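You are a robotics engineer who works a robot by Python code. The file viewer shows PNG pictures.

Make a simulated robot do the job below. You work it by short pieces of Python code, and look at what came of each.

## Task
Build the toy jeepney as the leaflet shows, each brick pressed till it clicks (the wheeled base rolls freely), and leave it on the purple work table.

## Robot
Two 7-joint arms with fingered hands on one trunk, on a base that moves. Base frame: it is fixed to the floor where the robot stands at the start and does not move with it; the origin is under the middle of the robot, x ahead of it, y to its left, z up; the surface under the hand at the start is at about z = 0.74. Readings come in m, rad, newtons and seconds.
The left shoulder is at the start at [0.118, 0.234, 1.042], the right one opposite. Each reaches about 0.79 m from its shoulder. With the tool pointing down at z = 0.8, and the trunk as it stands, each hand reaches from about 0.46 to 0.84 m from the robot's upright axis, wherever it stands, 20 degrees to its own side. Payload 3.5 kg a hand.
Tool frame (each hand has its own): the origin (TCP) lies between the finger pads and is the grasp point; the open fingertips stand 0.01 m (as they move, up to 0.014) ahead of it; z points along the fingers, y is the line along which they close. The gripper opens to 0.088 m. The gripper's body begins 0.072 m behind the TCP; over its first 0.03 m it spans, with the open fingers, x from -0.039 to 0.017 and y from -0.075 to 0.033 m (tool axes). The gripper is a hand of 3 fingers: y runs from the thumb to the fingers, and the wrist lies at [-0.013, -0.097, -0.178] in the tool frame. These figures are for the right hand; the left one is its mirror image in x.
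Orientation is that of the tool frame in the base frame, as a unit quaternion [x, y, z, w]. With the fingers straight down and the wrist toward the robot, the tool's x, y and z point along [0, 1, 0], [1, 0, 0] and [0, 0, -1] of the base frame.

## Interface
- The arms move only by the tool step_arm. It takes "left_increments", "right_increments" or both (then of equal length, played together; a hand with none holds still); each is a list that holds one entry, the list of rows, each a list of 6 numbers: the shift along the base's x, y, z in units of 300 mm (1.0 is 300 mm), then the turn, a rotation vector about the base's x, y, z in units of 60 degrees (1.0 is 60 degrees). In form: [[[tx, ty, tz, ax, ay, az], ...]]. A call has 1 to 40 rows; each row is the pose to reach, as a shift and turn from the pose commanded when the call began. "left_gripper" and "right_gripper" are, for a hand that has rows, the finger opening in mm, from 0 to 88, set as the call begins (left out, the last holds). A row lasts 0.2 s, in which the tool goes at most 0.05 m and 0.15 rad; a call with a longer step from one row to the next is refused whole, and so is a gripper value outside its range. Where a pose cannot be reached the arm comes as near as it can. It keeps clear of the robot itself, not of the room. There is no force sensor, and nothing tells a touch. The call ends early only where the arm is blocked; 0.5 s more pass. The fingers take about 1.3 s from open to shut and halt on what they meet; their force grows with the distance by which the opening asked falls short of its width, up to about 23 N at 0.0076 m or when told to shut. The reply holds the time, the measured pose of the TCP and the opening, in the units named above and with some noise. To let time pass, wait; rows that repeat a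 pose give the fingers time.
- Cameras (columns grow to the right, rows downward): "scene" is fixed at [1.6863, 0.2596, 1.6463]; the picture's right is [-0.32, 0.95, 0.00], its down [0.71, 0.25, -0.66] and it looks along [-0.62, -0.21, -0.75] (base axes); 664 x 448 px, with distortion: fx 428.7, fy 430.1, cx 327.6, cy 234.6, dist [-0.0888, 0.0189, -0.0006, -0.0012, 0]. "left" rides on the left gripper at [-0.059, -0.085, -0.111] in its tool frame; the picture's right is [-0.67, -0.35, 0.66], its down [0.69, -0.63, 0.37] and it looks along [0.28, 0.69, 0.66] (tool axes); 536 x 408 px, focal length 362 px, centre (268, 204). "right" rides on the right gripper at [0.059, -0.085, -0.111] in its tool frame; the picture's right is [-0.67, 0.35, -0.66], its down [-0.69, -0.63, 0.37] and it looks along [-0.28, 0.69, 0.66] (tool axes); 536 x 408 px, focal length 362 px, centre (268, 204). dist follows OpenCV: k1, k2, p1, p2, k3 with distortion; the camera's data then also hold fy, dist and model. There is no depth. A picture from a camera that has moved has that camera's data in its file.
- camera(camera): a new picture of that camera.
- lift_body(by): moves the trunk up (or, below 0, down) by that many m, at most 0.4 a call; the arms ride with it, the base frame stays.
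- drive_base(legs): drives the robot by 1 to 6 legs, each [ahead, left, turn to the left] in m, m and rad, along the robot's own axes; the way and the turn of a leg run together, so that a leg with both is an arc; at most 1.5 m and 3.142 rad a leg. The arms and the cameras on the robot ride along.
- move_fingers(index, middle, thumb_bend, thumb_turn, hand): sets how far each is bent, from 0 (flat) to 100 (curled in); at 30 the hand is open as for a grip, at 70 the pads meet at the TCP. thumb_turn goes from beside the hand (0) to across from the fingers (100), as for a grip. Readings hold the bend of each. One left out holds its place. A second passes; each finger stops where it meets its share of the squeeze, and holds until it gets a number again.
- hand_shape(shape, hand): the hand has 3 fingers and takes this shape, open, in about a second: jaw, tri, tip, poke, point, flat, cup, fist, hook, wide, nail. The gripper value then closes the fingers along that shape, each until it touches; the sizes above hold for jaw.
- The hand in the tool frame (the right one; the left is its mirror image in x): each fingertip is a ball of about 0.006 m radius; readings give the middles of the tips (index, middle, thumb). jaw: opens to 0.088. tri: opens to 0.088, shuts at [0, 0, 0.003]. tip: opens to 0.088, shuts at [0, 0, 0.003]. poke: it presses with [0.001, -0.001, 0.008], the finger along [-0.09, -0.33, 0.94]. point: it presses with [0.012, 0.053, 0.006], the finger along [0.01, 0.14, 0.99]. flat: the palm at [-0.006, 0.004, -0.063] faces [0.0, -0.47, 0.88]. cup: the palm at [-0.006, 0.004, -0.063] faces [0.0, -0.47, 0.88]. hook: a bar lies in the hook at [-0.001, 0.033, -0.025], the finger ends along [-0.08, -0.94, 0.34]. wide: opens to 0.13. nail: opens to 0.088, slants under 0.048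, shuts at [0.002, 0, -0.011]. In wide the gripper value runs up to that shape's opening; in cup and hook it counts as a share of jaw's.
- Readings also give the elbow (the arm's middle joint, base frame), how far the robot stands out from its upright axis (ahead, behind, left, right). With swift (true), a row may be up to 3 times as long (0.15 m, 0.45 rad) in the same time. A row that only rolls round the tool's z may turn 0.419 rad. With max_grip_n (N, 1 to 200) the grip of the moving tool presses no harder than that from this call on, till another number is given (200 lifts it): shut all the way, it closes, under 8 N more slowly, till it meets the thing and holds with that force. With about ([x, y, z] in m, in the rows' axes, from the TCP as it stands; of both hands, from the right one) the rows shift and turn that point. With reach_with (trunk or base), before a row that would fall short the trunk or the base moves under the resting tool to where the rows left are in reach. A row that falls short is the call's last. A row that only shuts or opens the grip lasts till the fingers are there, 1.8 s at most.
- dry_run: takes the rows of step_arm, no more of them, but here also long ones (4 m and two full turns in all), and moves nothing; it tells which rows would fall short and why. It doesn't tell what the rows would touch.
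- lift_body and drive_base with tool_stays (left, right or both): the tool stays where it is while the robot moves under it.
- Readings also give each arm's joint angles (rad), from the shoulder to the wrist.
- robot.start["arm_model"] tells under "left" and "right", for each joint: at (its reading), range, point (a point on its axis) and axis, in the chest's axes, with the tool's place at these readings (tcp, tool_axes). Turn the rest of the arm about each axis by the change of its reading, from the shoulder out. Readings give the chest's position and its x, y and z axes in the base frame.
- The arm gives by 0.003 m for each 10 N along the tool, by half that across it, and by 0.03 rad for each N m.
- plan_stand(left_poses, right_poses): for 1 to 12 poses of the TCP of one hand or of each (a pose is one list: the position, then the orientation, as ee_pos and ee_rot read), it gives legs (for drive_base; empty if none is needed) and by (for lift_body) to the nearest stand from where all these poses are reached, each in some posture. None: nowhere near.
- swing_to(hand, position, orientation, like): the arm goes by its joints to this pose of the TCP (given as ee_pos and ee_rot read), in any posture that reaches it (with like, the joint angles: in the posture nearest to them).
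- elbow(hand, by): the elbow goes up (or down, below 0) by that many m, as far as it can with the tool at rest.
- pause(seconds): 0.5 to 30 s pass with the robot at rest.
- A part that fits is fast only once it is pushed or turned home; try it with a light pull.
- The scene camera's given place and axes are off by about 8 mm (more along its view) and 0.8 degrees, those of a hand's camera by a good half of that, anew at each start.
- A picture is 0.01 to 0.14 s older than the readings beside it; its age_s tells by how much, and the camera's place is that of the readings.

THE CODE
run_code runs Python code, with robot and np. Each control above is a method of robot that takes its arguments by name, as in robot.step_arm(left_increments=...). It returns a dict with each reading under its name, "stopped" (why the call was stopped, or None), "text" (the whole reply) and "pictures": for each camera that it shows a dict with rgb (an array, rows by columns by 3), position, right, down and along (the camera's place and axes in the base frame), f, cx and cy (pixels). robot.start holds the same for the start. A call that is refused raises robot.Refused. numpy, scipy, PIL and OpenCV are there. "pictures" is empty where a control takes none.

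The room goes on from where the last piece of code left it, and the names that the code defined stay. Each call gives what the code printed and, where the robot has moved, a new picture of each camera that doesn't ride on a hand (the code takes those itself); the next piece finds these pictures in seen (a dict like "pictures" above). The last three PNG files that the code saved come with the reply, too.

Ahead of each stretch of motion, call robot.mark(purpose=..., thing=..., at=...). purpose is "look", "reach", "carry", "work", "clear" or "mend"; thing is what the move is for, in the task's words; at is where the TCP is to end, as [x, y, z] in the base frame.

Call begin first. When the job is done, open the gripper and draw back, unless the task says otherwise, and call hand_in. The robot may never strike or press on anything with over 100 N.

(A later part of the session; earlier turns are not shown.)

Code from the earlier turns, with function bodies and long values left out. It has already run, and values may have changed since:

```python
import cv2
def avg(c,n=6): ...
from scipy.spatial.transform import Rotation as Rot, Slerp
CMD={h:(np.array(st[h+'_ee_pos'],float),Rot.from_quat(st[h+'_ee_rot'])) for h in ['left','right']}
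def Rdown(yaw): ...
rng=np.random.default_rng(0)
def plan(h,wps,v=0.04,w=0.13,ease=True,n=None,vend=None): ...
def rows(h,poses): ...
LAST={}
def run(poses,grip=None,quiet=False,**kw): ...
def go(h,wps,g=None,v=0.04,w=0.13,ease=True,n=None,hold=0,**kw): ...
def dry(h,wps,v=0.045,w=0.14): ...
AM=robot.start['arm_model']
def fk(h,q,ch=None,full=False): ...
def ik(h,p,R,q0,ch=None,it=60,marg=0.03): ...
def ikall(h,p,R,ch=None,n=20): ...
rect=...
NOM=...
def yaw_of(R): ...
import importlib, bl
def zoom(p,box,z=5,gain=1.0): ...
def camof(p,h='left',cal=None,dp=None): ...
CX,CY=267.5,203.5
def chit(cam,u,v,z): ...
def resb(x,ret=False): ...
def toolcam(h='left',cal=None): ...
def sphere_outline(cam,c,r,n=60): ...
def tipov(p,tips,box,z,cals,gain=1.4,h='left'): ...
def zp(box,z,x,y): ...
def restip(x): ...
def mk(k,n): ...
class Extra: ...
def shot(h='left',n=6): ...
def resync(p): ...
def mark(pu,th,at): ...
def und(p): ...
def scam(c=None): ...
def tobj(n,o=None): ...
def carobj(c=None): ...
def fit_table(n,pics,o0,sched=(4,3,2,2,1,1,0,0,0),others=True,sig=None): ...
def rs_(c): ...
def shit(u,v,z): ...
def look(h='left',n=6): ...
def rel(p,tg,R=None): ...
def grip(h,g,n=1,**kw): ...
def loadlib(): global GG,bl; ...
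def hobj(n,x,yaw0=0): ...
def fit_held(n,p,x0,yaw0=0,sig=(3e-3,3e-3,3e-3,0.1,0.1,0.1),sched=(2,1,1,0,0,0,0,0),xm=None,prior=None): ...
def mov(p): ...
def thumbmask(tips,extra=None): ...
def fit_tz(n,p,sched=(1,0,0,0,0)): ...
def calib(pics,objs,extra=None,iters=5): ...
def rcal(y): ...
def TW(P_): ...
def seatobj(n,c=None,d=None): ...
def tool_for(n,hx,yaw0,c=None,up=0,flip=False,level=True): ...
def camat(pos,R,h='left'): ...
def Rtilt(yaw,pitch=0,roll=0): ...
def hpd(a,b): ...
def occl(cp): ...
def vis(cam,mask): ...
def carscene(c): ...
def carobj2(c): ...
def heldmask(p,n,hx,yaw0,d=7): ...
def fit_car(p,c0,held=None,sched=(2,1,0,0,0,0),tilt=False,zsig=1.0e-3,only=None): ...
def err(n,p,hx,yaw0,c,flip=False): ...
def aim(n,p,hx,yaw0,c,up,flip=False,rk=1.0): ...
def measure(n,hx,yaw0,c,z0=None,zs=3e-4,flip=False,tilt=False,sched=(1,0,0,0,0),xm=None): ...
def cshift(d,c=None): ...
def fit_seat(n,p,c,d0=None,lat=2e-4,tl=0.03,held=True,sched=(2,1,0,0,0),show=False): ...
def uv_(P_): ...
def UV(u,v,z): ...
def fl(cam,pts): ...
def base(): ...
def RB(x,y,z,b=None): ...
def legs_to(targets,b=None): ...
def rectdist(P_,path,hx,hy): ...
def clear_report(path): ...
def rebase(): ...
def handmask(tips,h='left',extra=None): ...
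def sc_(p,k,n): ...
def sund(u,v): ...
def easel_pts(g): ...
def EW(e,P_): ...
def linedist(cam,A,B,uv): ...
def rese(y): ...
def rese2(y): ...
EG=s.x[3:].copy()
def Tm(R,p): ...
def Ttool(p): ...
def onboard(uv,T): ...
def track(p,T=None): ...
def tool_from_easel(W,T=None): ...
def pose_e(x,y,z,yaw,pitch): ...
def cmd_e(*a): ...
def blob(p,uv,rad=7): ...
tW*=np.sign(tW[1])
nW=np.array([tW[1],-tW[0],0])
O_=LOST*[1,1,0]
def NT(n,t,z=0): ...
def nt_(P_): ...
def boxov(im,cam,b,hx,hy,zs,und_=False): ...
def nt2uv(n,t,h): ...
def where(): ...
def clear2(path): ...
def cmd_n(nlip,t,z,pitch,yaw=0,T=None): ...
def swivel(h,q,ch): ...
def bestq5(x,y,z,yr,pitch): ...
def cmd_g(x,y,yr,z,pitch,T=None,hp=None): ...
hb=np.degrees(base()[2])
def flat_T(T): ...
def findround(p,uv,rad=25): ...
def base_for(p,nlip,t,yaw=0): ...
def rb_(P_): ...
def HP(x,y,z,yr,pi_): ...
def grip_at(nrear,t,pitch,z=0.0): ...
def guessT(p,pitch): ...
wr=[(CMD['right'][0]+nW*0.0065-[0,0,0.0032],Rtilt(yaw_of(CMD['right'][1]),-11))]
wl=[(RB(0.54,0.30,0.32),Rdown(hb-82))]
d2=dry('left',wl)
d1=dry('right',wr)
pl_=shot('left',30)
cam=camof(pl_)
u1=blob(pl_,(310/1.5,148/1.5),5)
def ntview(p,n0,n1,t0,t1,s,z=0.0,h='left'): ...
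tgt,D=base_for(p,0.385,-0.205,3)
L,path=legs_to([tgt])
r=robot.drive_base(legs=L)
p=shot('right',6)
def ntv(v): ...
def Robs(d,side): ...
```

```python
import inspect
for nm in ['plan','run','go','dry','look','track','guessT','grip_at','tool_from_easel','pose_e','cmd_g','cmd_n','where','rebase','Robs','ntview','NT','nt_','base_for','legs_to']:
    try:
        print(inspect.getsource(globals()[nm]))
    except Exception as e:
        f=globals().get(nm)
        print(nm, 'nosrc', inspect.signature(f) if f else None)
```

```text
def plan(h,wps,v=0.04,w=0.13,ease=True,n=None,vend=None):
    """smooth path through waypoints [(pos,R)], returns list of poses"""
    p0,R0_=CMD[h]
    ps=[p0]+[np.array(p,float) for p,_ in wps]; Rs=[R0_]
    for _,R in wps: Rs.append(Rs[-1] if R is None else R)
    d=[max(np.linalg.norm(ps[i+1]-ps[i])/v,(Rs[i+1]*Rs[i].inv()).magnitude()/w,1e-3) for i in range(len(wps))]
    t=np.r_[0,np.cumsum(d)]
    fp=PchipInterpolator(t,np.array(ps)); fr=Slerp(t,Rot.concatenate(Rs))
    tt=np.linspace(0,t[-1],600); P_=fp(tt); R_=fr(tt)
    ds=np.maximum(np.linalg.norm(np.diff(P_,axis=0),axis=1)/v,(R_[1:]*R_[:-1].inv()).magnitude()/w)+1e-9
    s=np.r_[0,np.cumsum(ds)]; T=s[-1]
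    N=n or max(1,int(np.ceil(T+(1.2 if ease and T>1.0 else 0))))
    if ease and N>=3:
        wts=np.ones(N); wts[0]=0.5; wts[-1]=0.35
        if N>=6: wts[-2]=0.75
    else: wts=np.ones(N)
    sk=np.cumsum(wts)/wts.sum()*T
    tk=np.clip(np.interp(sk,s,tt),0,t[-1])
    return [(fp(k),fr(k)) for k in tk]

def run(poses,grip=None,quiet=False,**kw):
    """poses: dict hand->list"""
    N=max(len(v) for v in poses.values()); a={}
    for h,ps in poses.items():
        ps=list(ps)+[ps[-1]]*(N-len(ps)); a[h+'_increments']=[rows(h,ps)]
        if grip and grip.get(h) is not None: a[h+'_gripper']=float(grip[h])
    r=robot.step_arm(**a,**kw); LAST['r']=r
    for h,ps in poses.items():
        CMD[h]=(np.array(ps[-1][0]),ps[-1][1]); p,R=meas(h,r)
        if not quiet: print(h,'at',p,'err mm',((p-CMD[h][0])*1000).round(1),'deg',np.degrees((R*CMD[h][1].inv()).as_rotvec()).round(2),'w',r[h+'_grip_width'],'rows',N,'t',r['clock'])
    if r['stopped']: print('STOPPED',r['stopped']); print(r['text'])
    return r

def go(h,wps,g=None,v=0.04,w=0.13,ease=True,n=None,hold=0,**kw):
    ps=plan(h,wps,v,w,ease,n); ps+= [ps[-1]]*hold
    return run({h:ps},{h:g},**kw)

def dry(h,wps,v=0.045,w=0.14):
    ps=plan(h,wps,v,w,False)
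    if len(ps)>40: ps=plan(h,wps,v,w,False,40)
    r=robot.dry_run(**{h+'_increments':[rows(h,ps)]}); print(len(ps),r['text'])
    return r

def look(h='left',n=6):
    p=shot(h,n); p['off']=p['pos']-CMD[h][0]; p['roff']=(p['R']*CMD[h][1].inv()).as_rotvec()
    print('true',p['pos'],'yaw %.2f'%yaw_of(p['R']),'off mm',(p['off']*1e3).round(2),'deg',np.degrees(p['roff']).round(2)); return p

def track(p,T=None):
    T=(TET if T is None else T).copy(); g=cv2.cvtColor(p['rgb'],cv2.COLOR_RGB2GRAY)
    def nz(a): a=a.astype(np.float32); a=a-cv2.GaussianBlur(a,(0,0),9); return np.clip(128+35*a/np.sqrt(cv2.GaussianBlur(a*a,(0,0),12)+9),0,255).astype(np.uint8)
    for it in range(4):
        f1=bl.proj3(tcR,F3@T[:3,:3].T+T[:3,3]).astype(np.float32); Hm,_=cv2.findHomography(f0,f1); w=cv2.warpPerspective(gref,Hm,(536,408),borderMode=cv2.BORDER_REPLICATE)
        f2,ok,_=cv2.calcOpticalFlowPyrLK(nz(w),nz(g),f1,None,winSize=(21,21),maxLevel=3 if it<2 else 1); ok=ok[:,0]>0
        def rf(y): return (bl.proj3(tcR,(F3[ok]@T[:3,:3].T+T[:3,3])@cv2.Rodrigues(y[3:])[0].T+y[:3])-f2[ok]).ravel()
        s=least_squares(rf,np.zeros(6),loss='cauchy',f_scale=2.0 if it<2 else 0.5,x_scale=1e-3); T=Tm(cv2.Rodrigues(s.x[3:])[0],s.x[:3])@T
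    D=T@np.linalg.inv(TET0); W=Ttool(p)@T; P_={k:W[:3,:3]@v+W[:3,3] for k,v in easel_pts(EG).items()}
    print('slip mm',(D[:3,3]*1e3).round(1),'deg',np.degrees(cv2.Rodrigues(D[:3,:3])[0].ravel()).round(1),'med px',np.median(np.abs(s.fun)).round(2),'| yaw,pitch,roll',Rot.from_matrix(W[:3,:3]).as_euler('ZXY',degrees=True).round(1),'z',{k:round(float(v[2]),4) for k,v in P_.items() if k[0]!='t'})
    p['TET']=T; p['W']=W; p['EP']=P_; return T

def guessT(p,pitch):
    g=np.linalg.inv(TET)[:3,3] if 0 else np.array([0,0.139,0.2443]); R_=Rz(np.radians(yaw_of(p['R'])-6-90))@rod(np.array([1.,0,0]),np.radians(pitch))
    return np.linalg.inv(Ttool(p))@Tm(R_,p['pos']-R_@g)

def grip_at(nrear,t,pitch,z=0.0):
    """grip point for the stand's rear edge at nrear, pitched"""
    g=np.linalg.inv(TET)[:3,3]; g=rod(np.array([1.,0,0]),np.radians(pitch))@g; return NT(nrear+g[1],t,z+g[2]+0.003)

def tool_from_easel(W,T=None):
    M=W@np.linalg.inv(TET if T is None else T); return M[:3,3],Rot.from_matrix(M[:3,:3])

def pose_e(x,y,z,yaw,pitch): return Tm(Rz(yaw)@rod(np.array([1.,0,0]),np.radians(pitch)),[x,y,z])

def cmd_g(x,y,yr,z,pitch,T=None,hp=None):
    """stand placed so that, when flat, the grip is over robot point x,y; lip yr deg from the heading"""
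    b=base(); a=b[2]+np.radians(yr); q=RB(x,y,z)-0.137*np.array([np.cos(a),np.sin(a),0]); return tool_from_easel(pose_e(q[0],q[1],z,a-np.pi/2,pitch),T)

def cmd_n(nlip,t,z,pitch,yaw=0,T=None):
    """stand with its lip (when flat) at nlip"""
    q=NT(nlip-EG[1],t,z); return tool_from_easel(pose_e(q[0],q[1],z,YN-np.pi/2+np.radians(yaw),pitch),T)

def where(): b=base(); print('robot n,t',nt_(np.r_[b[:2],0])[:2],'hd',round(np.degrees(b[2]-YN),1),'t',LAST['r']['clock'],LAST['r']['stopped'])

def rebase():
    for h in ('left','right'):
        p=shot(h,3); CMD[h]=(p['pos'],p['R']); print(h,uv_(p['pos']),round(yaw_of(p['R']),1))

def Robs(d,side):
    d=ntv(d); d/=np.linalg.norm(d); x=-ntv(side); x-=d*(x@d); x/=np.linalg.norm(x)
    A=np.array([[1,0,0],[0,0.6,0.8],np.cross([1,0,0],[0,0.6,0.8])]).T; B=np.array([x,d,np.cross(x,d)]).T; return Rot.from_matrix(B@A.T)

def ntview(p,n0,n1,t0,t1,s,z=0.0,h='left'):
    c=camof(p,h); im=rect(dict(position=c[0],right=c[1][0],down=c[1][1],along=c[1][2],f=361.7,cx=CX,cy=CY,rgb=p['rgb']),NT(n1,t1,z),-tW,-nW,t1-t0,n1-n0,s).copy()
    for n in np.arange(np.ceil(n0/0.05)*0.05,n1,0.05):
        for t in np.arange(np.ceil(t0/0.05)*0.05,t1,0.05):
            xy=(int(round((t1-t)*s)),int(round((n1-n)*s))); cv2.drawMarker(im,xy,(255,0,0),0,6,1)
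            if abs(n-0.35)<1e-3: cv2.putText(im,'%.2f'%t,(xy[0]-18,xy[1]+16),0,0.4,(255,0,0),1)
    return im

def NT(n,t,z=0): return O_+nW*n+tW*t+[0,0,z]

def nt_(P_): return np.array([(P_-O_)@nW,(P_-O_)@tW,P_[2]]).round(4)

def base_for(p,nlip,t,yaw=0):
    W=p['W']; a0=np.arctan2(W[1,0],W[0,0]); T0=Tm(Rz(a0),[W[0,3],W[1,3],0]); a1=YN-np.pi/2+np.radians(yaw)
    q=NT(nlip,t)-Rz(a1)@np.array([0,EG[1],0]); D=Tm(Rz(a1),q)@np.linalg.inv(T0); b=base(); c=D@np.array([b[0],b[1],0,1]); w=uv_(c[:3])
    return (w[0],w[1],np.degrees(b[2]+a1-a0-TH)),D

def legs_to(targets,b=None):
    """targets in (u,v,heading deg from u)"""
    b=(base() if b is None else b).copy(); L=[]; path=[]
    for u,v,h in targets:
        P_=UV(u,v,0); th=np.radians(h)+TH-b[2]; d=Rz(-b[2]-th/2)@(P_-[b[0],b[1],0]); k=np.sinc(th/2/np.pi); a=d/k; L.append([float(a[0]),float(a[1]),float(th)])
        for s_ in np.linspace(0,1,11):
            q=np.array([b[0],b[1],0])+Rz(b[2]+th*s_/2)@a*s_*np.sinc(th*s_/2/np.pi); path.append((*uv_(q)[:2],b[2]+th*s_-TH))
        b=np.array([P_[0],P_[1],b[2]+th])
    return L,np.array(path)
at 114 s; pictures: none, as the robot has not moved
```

```python
pl=look('left',4); pr=look('right',4); T_=track(pr)
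print({k:nt_(v) for k,v in pr['EP'].items()})
print('L',nt_(pl['pos']),'R',nt_(pr['pos']), 'cmd',nt_(CMD['right'][0]),nt_(CMD['left'][0]))
sc=avg('scene',2)
bl.tile([pl['rgb'],pr['rgb'],sc['rgb'] if isinstance(sc,dict) else sc],'a.png')
print(EG); where()
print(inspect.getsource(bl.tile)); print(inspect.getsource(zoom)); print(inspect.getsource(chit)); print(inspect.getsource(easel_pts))
```

```text
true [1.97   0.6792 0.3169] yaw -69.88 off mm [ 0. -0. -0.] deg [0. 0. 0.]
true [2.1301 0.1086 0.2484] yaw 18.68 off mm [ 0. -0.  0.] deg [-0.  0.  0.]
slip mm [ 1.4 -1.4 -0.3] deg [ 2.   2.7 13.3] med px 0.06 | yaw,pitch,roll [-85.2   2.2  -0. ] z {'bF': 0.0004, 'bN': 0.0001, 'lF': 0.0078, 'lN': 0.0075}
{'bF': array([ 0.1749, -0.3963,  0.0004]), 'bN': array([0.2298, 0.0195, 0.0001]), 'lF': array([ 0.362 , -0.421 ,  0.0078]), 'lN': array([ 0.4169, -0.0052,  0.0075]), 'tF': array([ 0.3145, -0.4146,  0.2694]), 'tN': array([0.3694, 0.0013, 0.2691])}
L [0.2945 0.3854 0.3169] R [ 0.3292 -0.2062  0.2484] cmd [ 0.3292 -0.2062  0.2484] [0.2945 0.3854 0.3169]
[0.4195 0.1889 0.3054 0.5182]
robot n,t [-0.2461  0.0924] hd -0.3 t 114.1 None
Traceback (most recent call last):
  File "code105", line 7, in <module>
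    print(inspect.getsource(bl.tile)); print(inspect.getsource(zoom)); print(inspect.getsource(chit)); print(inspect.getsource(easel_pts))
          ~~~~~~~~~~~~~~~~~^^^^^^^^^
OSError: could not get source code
at 114 s; pictures: a.png
```

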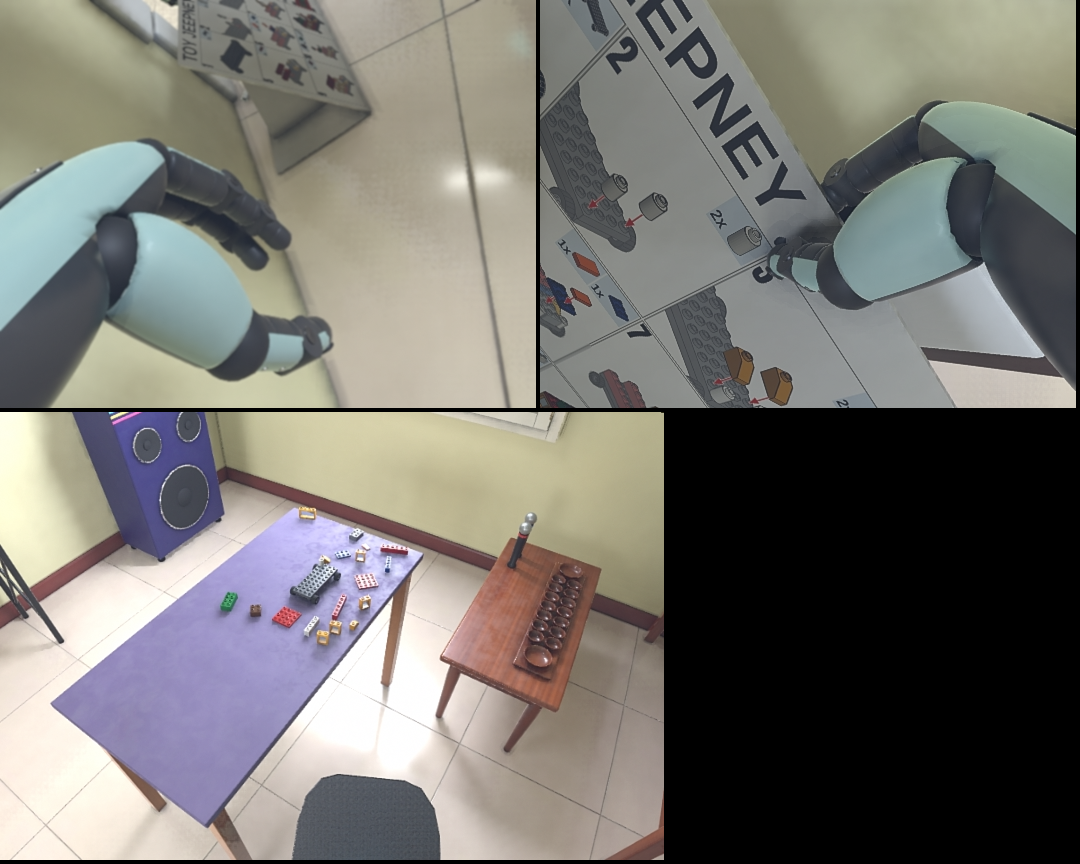

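```python
from PIL import Image
c=camof(pl,'left')
def pj(p,h,P_):
    c=camof(p,h); P_=np.atleast_2d(P_); q=(P_-c[0])@np.array(c[1]).T; return np.c_[CX+361.7*q[:,0]/q[:,2],CY+361.7*q[:,1]/q[:,2]]
print(pj(pl,'left',[NT(0.423,-0.277,0.008),NT(0.461,-0.277,0),NT(0.461,0,0)]))
im=cv2.resize(pl['rgb'][20:200,160:400],None,fx=5,fy=5,interpolation=cv2.INTER_CUBIC)
Image.fromarray(im).save('a.png')
```

```text
[[245.8114  95.0501]
 [236.8451 108.2802]
 [265.6702 189.756 ]]
at 114 s; pictures: a.png
```

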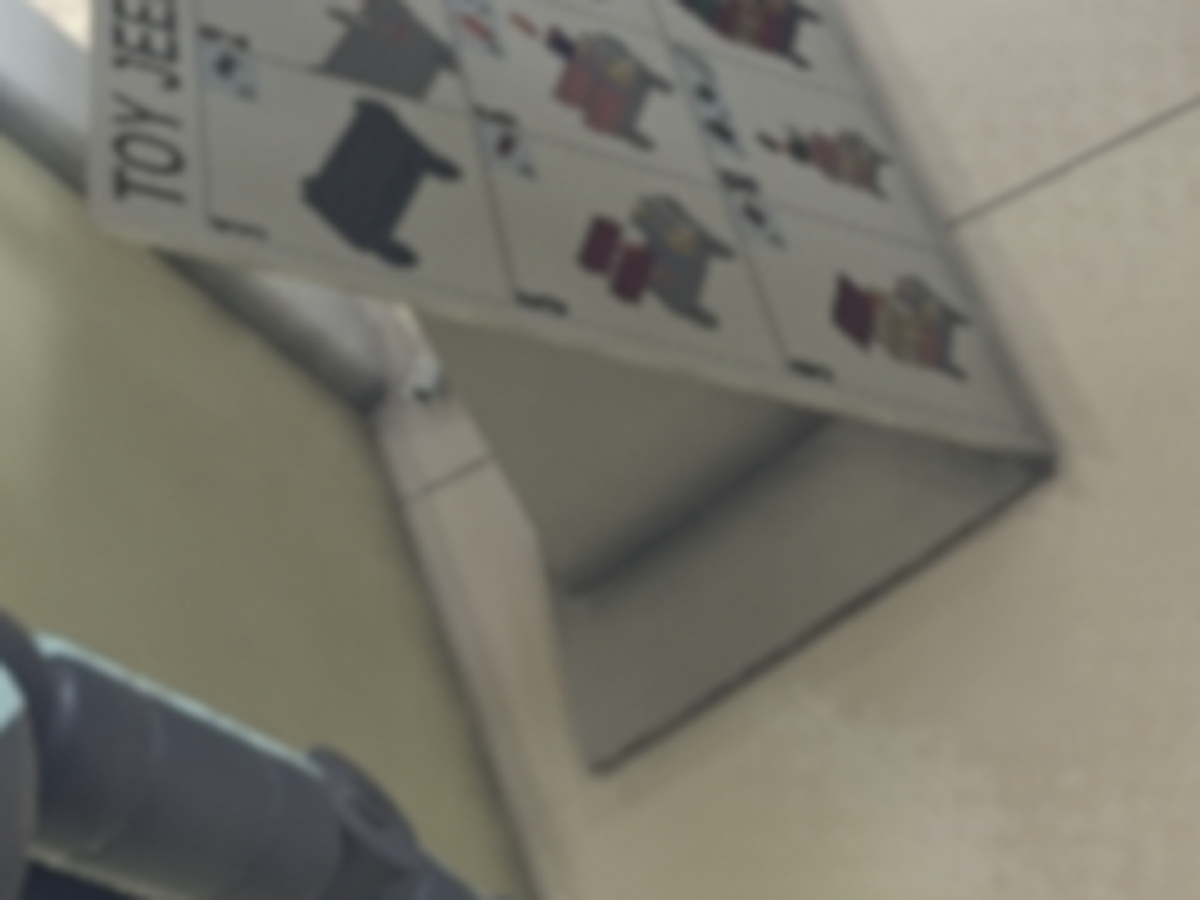

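```python
W=pr['W']; Wi=np.linalg.inv(W); c=camof(pl,'left')
def hitx(u,v,x):
    o=Wi[:3,:3]@c[0]+Wi[:3,3]; d=Wi[:3,:3]@(c[1].T@np.array([(u-CX)/361.7,(v-CY)/361.7,1])); return o+d*(x-o[0])/d[0]
for (a,b) in [(545,560),(540,530),(470,410),(410,305),(570,590),(830,420)]:
    print((a,b),hitx(160+a/5,20+b/5,-0.125).round(3))
for (a,b) in [(595,770),(1055,460),(90,215)]:
    print((a,b),hitx(160+a/5,20+b/5,-0.21).round(3))
print('cam',nt_(c[0]), 'brick',nt_(chit(c,160+428/5,20+378/5,0.008)))
r=LAST['r']; print([ (k,r[k]) for k in r if 'elbow' in k or 'joint' in k or 'chest' in k])
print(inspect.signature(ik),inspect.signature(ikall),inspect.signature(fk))
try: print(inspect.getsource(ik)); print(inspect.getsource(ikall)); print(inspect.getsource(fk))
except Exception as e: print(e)
```

```text
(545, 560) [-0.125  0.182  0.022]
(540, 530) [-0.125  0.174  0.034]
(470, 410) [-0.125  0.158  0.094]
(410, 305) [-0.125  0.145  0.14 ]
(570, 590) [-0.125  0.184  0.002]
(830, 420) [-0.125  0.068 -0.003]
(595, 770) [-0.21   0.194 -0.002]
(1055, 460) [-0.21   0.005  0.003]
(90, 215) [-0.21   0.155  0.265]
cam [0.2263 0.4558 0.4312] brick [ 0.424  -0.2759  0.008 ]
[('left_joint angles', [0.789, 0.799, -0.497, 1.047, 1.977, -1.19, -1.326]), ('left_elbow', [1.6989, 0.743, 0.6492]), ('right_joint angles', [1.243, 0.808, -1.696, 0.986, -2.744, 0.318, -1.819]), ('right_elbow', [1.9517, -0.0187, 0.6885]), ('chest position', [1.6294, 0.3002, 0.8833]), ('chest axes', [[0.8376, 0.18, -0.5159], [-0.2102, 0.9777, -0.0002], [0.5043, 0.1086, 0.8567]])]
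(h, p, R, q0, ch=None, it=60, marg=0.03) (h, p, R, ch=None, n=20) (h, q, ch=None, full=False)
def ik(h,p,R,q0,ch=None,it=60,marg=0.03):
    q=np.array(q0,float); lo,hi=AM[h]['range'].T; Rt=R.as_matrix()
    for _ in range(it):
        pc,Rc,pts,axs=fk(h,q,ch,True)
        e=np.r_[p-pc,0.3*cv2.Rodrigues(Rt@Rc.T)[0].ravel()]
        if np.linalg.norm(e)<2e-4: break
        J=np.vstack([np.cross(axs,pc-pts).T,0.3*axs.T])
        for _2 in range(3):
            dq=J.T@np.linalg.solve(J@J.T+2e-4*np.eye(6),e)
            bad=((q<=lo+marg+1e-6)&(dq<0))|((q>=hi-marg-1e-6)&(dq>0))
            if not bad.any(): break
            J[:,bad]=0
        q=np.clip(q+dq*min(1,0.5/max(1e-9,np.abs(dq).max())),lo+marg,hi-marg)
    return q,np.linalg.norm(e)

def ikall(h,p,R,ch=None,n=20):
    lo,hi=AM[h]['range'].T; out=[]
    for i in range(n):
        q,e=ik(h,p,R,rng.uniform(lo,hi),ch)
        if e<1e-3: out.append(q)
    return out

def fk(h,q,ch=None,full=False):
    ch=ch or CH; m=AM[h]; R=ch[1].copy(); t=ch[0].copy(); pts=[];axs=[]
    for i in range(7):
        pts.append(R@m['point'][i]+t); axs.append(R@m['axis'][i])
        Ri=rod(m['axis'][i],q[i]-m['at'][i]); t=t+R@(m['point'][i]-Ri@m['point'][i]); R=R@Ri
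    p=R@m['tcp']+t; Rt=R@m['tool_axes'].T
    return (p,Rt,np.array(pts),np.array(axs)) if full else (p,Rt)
at 114 s; pictures: none, as the robot has not moved
```

```python
r=LAST['r']; CHn=(np.array(r['chest position']),np.array(r['chest axes']).T); qL=np.array(r['left_joint angles'])
print(fk('left',qL,CHn)[0],pl['pos'])
tgt=NT(0.453,-0.28,0.01); res=[]
R0=pl['R']; hb=np.array([[sx,sy,sz] for sx in(-0.02,0.04) for sy in(-0.075,0.04) for sz in(-0.11,-0.07)]+[[0,0.03,0.0],[0,-0.03,0],[0,0.06,-0.04]])
for i in range(40000):
    R=Rot.from_rotvec(rng.normal(size=3)*0.6)*R0; cp=NT(rng.uniform(0.365,0.39),rng.uniform(0.28,0.42),rng.uniform(0.28,0.42))
    p=cp-R.apply(NOM['left'][0]); cm=camat(p,R); q=cm[1]@(tgt-cm[0])
    if q[2]<0.1: continue
    u,v=CX+361.7*q[0]/q[2],CY+361.7*q[1]/q[2]
    if not(200<u<440 and 50<v<200 and v<0.75*u-60): continue
    Pn=np.array([nt_(x) for x in R.apply(hb)+p]); wr=nt_(R.apply([0.013,-0.097,-0.178])+p)
    if Pn[:,0].max()>0.41 or wr[0]>0.37 or Pn[:,1].min()<0.21: continue
    res.append(((R*R0.inv()).magnitude(),p,R,u,v,Pn[:,0].max(),wr))
res.sort(key=lambda x:x[0]); print(len(res)); good=[]
for x in res[:150]:
    q,e=ik('left',x[1],x[2],qL,CHn,marg=0.08)
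    if e<1e-3:
        pts=fk('left',q,CHn,True)[2]; good.append(x); print(round(np.degrees(x[0])),nt_(x[1]),nt_(camat(x[1],x[2])[0]),round(x[3]),round(x[4]),x[5],x[6],q.round(2),nt_(pts[3]))
        if len(good)>7: break
```

```text
[1.9655 0.6796 0.321 ] [1.97   0.6792 0.3169]
1
at 114 s; pictures: none, as the robot has not moved
```

```python
res=[]; Cm=NOM['left'][1]
print(Cm)
for i in range(12000):
    cp=NT(rng.uniform(0.36,0.385),rng.uniform(0.30,0.45),rng.uniform(0.28,0.45)); d=tgt-cp; d/=np.linalg.norm(d)
    u,v=rng.uniform(180,470),rng.uniform(40,200)
    if v>0.75*u-60: continue
    dt=camat(np.zeros(3),Rot.identity())[1].T@np.array([(u-CX)/361.7,(v-CY)/361.7,1]); dt/=np.linalg.norm(dt)
    R=Rot.from_rotvec(d*rng.uniform(-np.pi,np.pi))*Rot.align_vectors([d],[dt])[0]
    p=cp-R.apply(NOM['left'][0])
    Pn=np.array([nt_(x) for x in R.apply(hb)+p]); wr=nt_(R.apply([0.013,-0.097,-0.178])+p)
    if Pn[:,0].max()>0.42 or wr[0]>0.375 or Pn[:,1].min()<0.21: continue
    res.append(((R*R0.inv()).magnitude(),p,R,u,v,Pn[:,0].max(),wr))
res.sort(key=lambda x:x[0]); print(len(res)); good=[]
for x in res[:400]:
    q,e=ik('left',x[1],x[2],qL,CHn,marg=0.08,it=40)
    if e<1e-3:
        pts=fk('left',q,CHn,True)[2]; good.append(x); print(round(np.degrees(x[0])),nt_(x[1]),nt_(camat(x[1],x[2])[0]),round(x[3]),round(x[4]),x[5],x[6],q.round(2),nt_(pts[3]))
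        if len(good)>7: break
```

```text
[[-0.6681  0.6873  0.285 ]
 [-0.35   -0.6283  0.6948]
 [ 0.6566  0.3645  0.6603]]
2180
77 [0.3955 0.2706 0.399 ] [0.3566 0.4123 0.4322] 367 186 0.4161 [0.3524 0.4204 0.5292] [ 0.94  0.6  -0.31  0.96  2.1  -1.39 -2.56] [0.0857 0.4454 0.6337]
78 [0.3851 0.2365 0.3976] [0.356  0.3841 0.4041] 454 195 0.4161 [0.361  0.4118 0.4974] [ 1.03  0.5  -0.27  0.7   2.31 -1.61 -2.63] [0.1084 0.4114 0.6346]
78 [0.3961 0.2931 0.401 ] [0.356  0.4316 0.4445] 336 192 0.4166 [0.3479 0.4316 0.5416] [ 0.92  0.65 -0.33  1.04  2.03 -1.35 -2.55] [0.0787 0.4611 0.6379]
80 [0.3947 0.2836 0.4425] [0.3607 0.4303 0.4456] 453 161 0.4183 [0.3582 0.4587 0.5388] [ 0.95  0.63 -0.23  0.9   2.38 -1.62 -2.57] [0.0895 0.4535 0.6408]
80 [0.3979 0.2651 0.3626] [0.3556 0.4092 0.3743] 388 161 0.418 [0.3451 0.43   0.4689] [ 1.05  0.46 -0.19  0.53  2.22 -1.49 -2.92] [0.1112 0.4027 0.6336]
81 [0.3843 0.2651 0.3914] [0.3606 0.4136 0.3992] 439 198 0.4142 [0.3608 0.4393 0.4931] [ 1.06  0.52 -0.25  0.58  2.33 -1.69 -2.74] [0.1165 0.415  0.6424]
84 [0.396  0.3034 0.3799] [0.357  0.4466 0.4057] 350 173 0.4163 [0.3381 0.4561 0.5009] [ 0.93  0.58 -0.23  0.82  2.14 -1.42 -2.87] [0.0818 0.4432 0.63  ]
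86 [0.3924 0.2788 0.3897] [0.3543 0.4241 0.4012] 387 153 0.4128 [0.3347 0.4428 0.4948] [ 0.92  0.54 -0.21  0.83  2.21 -1.45 -2.88] [0.0781 0.4354 0.624 ]
at 114 s; pictures: none, as the robot has not moved
```

```python
x=good[0]; Lw=[(x[1],x[2])]
ps=plan('left',Lw,0.03,0.12)
print(max(max(nt_(q)[0] for q in R.apply(hb)+p) for p,R in ps),max(nt_(R.apply([0.013,-0.097,-0.178])+p)[0] for p,R in ps),len(ps))
Rr=Rot.from_rotvec([0,0,np.radians(5)])*CMD['right'][1]; Rw=[(NT(0.352,-0.193,0.2455),Rr)]
r1=dry('left',Lw); r2=dry('right',Rw)
```

```text
0.4161 0.3524 13
10 every row is in reach
left fingertips at the last pose, as now bent (base frame): [[2.079, 0.571, 0.39], [2.085, 0.565, 0.402], [2.105, 0.609, 0.402]]
1 every row is in reach
right fingertips at the last pose, as now bent (base frame): [[2.153, 0.133, 0.242], [2.156, 0.118, 0.243], [2.146, 0.126, 0.246]]
at 114 s; pictures: scene
```

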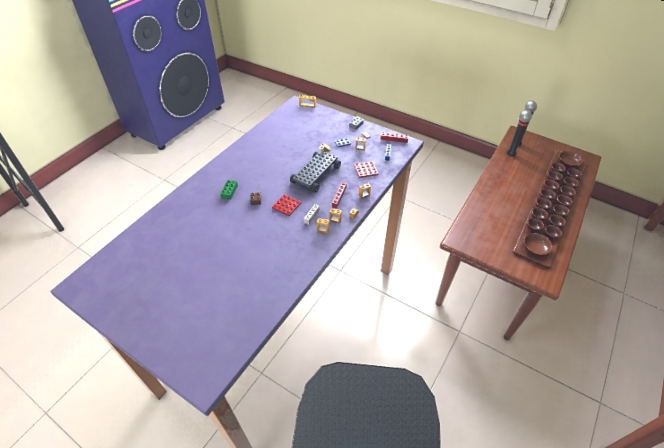

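```python
mark('mend','fallen white round brick',Rw[0][0])
r=run({'left':plan('left',Lw,0.03,0.12),'right':plan('right',Rw,n=13)})
def both(box=None,z=4):
    global pl,pr,TC
    pl=look('left',4); pr=look('right',4); TC=track(pr,TC)
    print({k:nt_(v).tolist() for k,v in pr['EP'].items() if k[0]!='t'})
    u,v=pj(pl,'left',NT(0.44,(pr['EP']['lF']-O_)@tW+0.14,0.01))[0].astype(int); u=int(np.clip(u,100,436)); v=int(np.clip(v,75,333))
    global BOX; BOX=(u-100,v-75,u+100,v+75); print(BOX)
    a=np.hstack([pl['rgb'],pr['rgb']]); b=zoom(pl,BOX,5.36,1.2)
    Image.fromarray(np.vstack([a,b[:,:1072]])).save('a.png')
TC=T_; both()
```

```text
left at [2.0902 0.5895 0.4006] err mm [-3.   0.8  1.6] deg [-0.22 -0.07 -0.05] w 0.0321 rows 13 t 117.2
right at [2.1512 0.1271 0.2458] err mm [1.7 0.7 0.3] deg [-0.16 -0.06 -0.04] w 0.0 rows 13 t 117.2
true [2.0921 0.5883 0.4007] yaw -121.68 off mm [-1.06 -0.37  1.76] deg [-0.08 -0.03  0.08]
true [2.1505 0.1277 0.2447] yaw 23.53 off mm [ 0.96  1.29 -0.76] deg [-0.11  0.12 -0.13]
slip mm [ 0.9 -1.4  0. ] deg [ 3.4  2.7 12.1] med px 0.07 | yaw,pitch,roll [-79.1   0.6  -0.1] z {'bF': 0.0001, 'bN': -0.0002, 'lF': 0.0022, 'lN': 0.0018}
{'bF': [0.2131, -0.3978, 0.0001], 'bN': [0.2233, 0.0216, -0.0002], 'lF': [0.4019, -0.4024, 0.0022], 'lN': [0.4121, 0.017, 0.0018]}
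(272, 106, 472, 256)
at 117 s; pictures: scene, a.png
```

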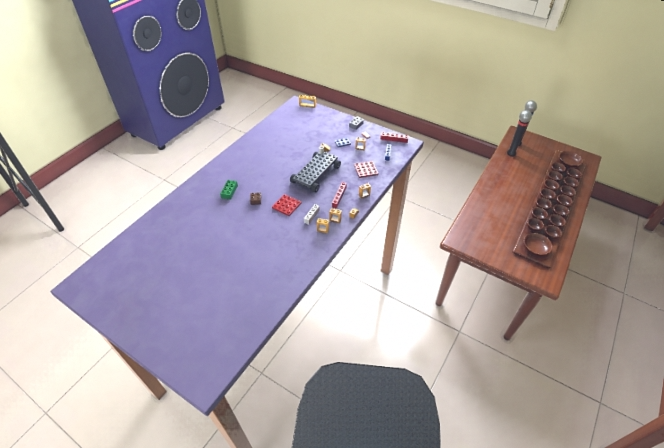

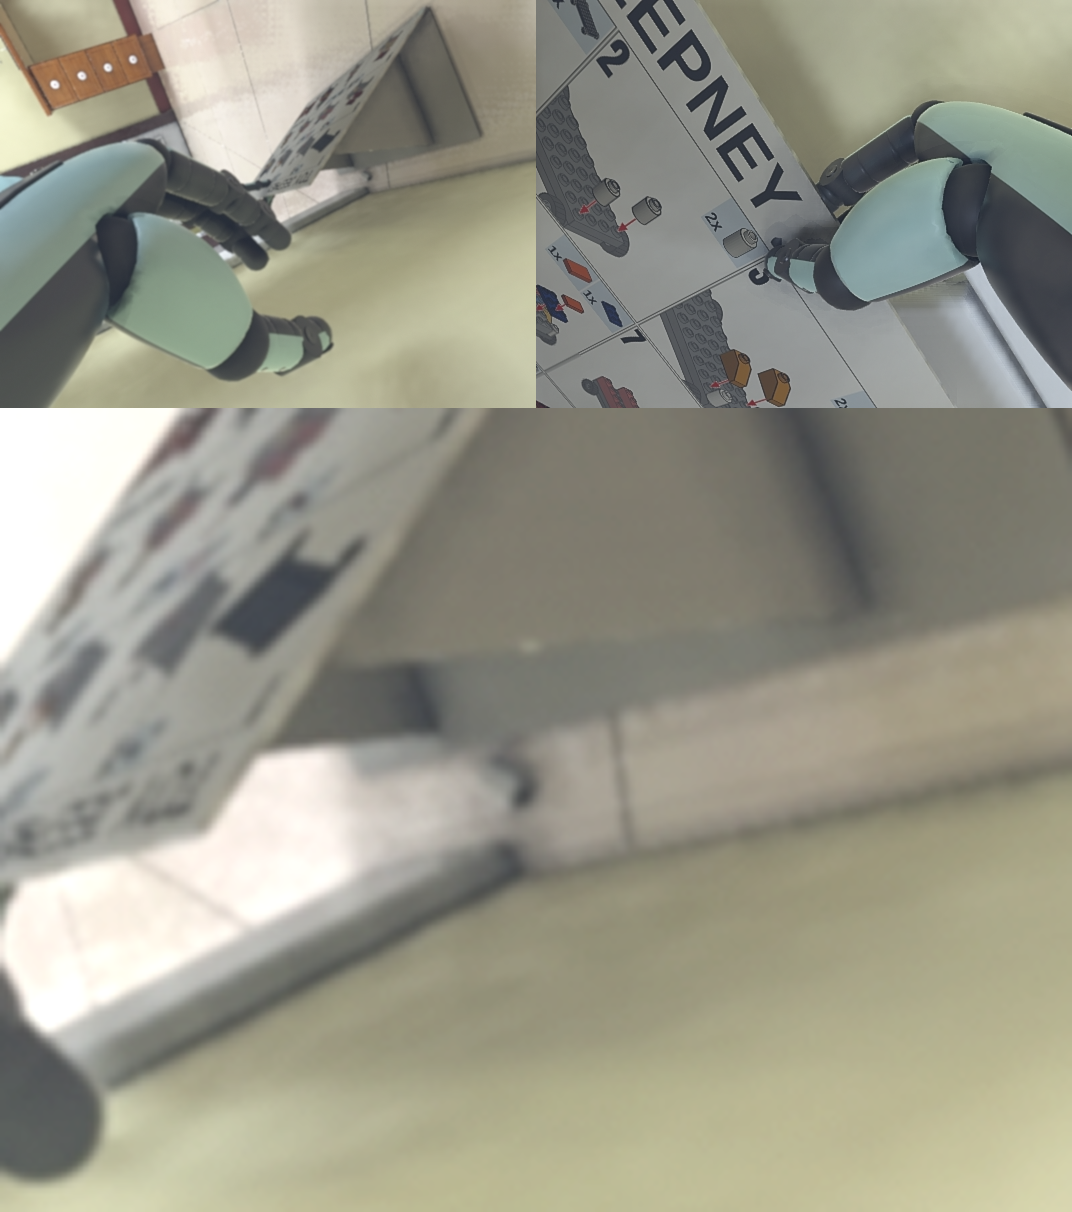

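```python
Rw=[(NT(0.386,-0.180,0.2450),None)]
mark('mend','fallen white round brick',Rw[0][0])
r=go('right',Rw,n=12); both()
```

```text
right at [2.1813 0.1476 0.2442] err mm [ 1.3  1.2 -0.8] deg [-0.07 -0.12 -0.04] w 0.0 rows 12 t 119.8
true [2.0919 0.5886 0.4005] yaw -121.62 off mm [-1.24 -0.11  1.54] deg [-0.1   0.02  0.14]
true [2.1817 0.1477 0.243 ] yaw 23.42 off mm [ 1.71  1.36 -2.  ] deg [ 0.01 -0.04 -0.25]
slip mm [-0.1 -2.3  0.2] deg [4.4 2.3 9.7] med px 0.06 | yaw,pitch,roll [-76.8  -0.2   0.1] z {'bF': -0.0002, 'bN': 0.0004, 'lF': -0.0008, 'lN': -0.0002}
{'bF': [0.252, -0.3909, -0.0002], 'bN': [0.2455, 0.0285, 0.0004], 'lF': [0.4409, -0.388, -0.0008], 'lN': [0.4344, 0.0314, -0.0002]}
(275, 105, 475, 255)
at 120 s; pictures: scene, a.png
```

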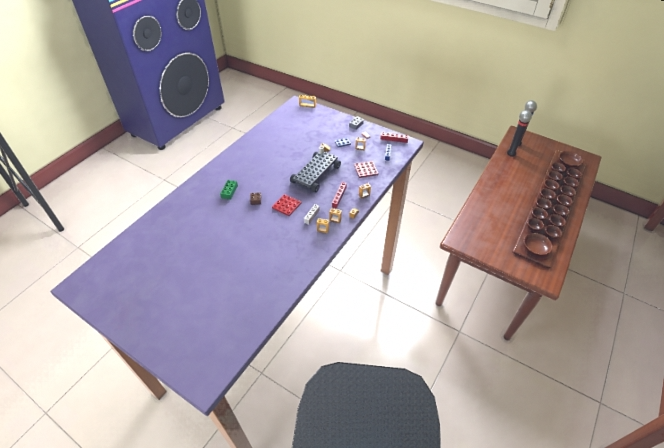

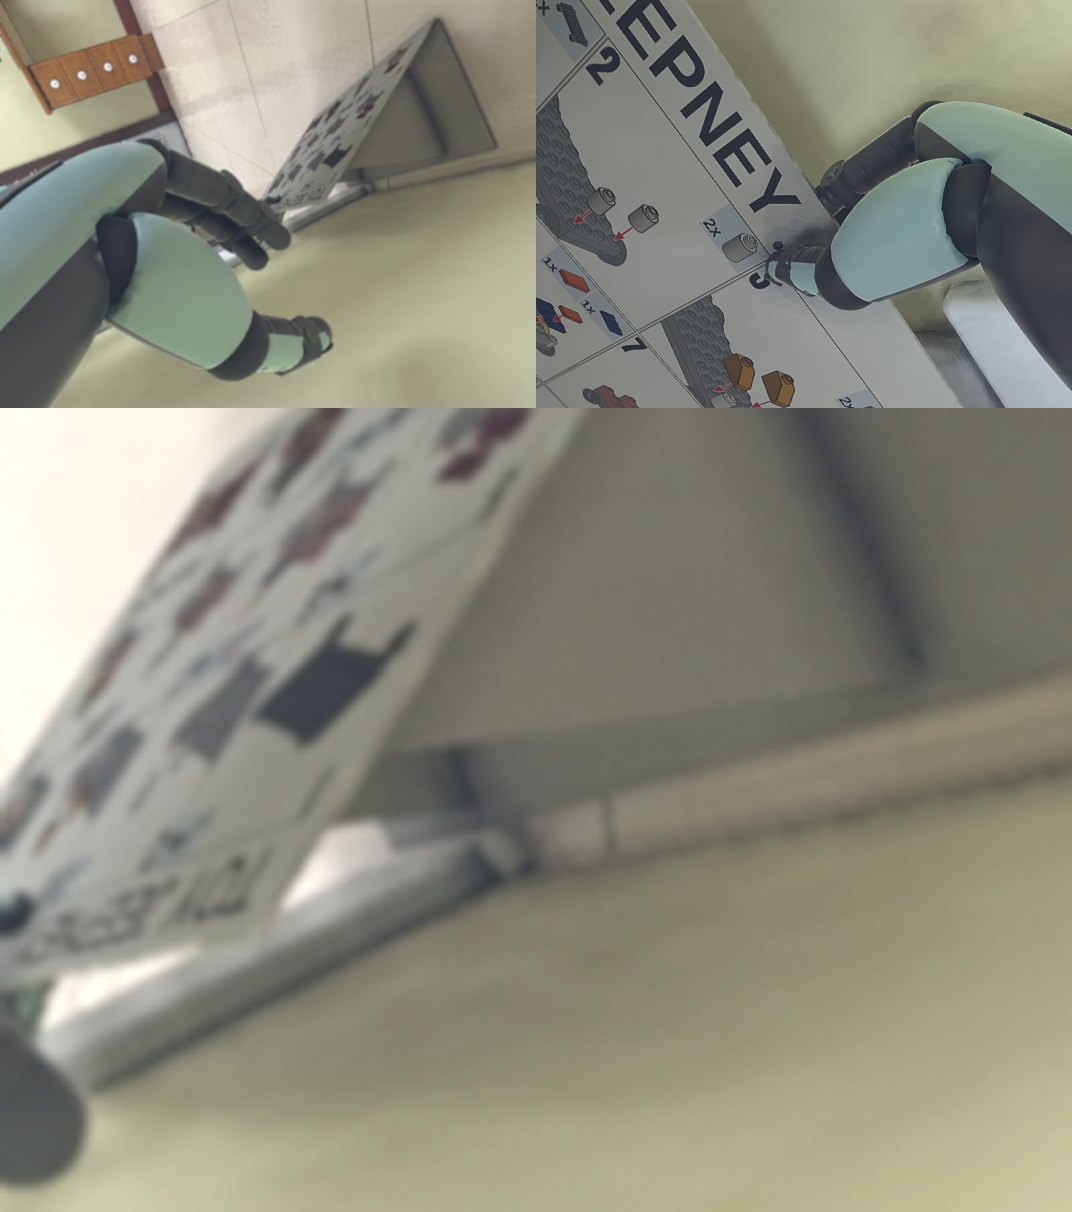

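```python
pl=look('left',16); c=camof(pl,'left')
B=(345,165,405,210); im=zoom(pl,B,18,1.0).astype(float); im=np.clip((im-60)*2.0,0,255).astype(np.uint8).copy()
def dr(P_,col):
    q=(pj(pl,'left',P_)-B[:2]+0.5)*18-0.5; cv2.polylines(im,[q.astype(np.int32)],False,col,1)
Wp=pr['W']; e=lambda x,y,z: Wp[:3,:3]@[x,y,z]+Wp[:3,3]
dr([e(0.21,0.189,0.002),e(-0.21,0.189,0.002)],(255,0,0)); dr([e(0.125,0.1,0.002),e(0.125,0.184,0.002),e(0.125,0.158,0.094)],(0,255,0))
for t in (-0.25,-0.275,-0.3): dr([NT(0.461,t,0),NT(0.445,t,0)],(0,0,255))
dr([NT(0.461,-0.1,0),NT(0.461,-0.31,0)],(0,0,255))
Image.fromarray(im).save('a.png')
```

```text
true [2.0919 0.5886 0.4005] yaw -121.62 off mm [-1.24 -0.11  1.54] deg [-0.1   0.02  0.14]
at 120 s; pictures: a.png
```

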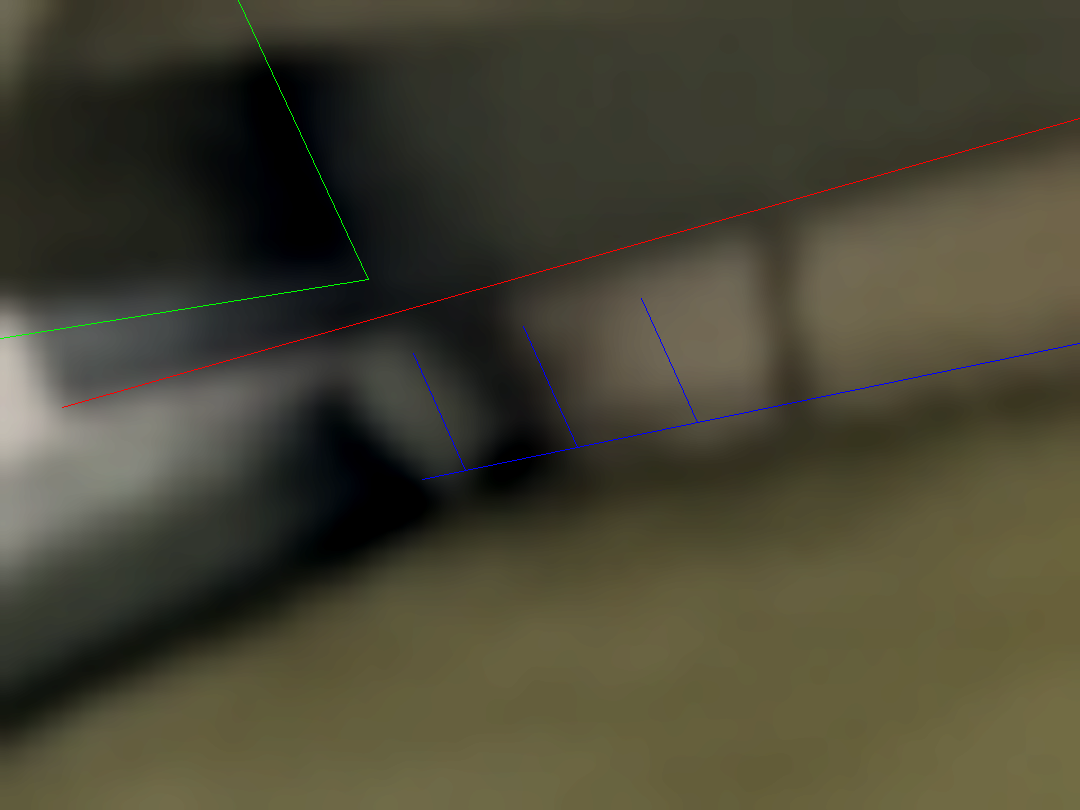

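```python
Rw=[(NT(0.389,-0.193,0.2458),None),(NT(0.399,-0.190,0.2458),None),(NT(0.404,-0.170,0.2458),None)]
mark('mend','fallen white round brick',Rw[-1][0])
r=go('right',Rw,n=12); both()
```

```text
right at [2.1925 0.1359 0.2462] err mm [ -2.9 -24.1   0.4] deg [ 0.02 -0.01  0.2 ] w 0.0 rows 12 t 123.7
true [2.092  0.5885 0.4003] yaw -121.62 off mm [-1.15 -0.22  1.35] deg [-0.11  0.04  0.14]
true [2.1912 0.1377 0.2445] yaw 23.70 off mm [ -4.2  -22.3   -1.29] deg [-0.05  0.05  0.03]
slip mm [ 0.4 -2.4  0.4] deg [ 4.3  3.1 12.8] med px 0.06 | yaw,pitch,roll [-79.7  -0.2   0.1] z {'bF': 0.0008, 'bN': 0.0019, 'lF': 0.0003, 'lN': 0.0014}
{'bF': [0.2487, -0.395, 0.0008], 'bN': [0.2633, 0.0242, 0.0019], 'lF': [0.4375, -0.4016, 0.0003], 'lN': [0.4522, 0.0176, 0.0014]}
(272, 106, 472, 256)
at 124 s; pictures: scene, a.png
```

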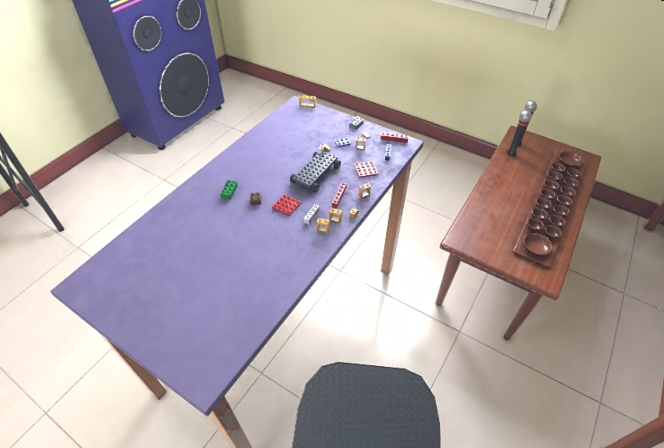

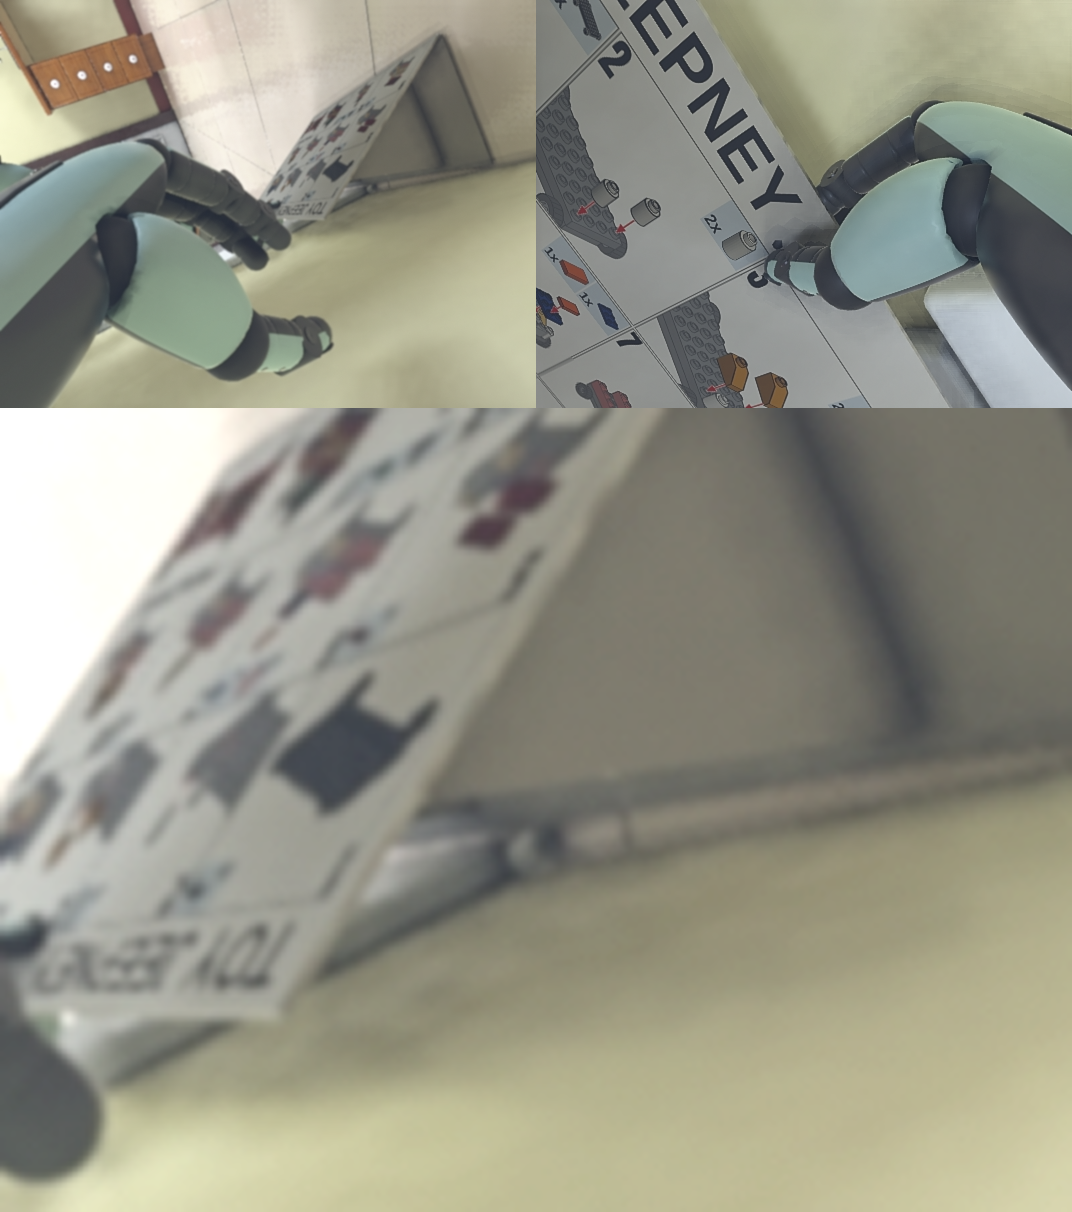

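```python
print(LAST['r']['text'][:1800]); print(AM['right']['range'])
def det(p,B,z=18,extra=None):
    im=zoom(p,B,z,1.0).astype(float); im=np.clip((im-60)*2.0,0,255).astype(np.uint8).copy()
    def dr(P_,col):
        q=(pj(p,'left',P_)-B[:2]+0.5)*z-0.5; cv2.polylines(im,[q.astype(np.int32)],False,col,1)
    Wp=pr['W']; e=lambda x,y,z: Wp[:3,:3]@[x,y,z]+Wp[:3,3]
    dr([e(0.21,0.189,0.002),e(-0.21,0.189,0.002)],(255,0,0)); dr([e(0.125,0.1,0.002),e(0.125,0.184,0.002),e(0.125,0.158,0.094)],(0,255,0))
    for t in (-0.2,-0.25,-0.3): dr([NT(0.461,t,0),NT(0.445,t,0)],(0,0,255))
    dr([NT(0.461,0.1,0),NT(0.461,-0.31,0)],(0,0,255)); return im
pl=look('left',16); Image.fromarray(det(pl,(345,165,405,210))).save('a.png')
```

```text
clock: 123.7
left_ee_pos: [2.0901, 0.5897, 0.4002]
left_ee_rot: [0.847, -0.277, 0.451, 0.055]
left_grip_width: 0.0321
left_shape: jaw
left_bend: [55.0, 55.0, 56.0, 100.0]
left_fingertips: [[-0.0047, 0.0234, 0.0044], [0.0101, 0.0226, 0.0036], [0.0003, -0.0232, 0.0035]]
left_joint angles: [0.913, 0.597, -0.279, 1.014, 2.073, -1.407, -2.532]
left_elbow: [1.7448, 0.6967, 0.6314]
right_ee_pos: [2.1925, 0.1359, 0.2462]
right_ee_rot: [0.543, 0.834, -0.079, -0.053]
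right_grip_width: 0.0
right_shape: jaw
right_bend: [71.0, 71.0, 69.0, 100.0]
right_fingertips: [[0.0049, 0.0042, 0.0036], [-0.0093, 0.001, 0.0018], [0.0005, -0.0068, 0.0023]]
right_joint angles: [1.33, 0.37, -2.543, 0.147, -2.712, -0.34, -0.763]
right_elbow: [1.9342, 0.0925, 0.6472]
right hand out of reach, approached as far as the arm can: row 6 (row 6: joint 3 at its end (1 is at the shoulder); short by 0.004 m and 0.0 rad)
right joints allow a turn about the tool's z of: [0.0, 0.0]
trunk travel left (down, up): [-0.001, 0.453]
robot x, y, heading: [1.5041, 0.2779, 0.21]
stands out: [0.696, 0.251, 0.433, 0.363]
chest position: [1.6295, 0.3003, 0.8837]
chest axes: [[0.8377, 0.1802, -0.5156], [-0.2104, 0.9776, -0.0001], [0.504, 0.1086, 0.8568]]
[[-1.1519  2.9671]
 [-0.4014  2.5656]
 [-2.5656  2.5656]
 [ 0.0349  2.5133]
 [-2.8623  2.8623]
 [-2.8623  2.8623]
 [-3.002   3.002 ]]
true [2.092  0.5885 0.4003] yaw -121.62 off mm [-1.15 -0.22  1.35] deg [-0.11  0.04  0.14]
at 124 s; pictures: a.png
```

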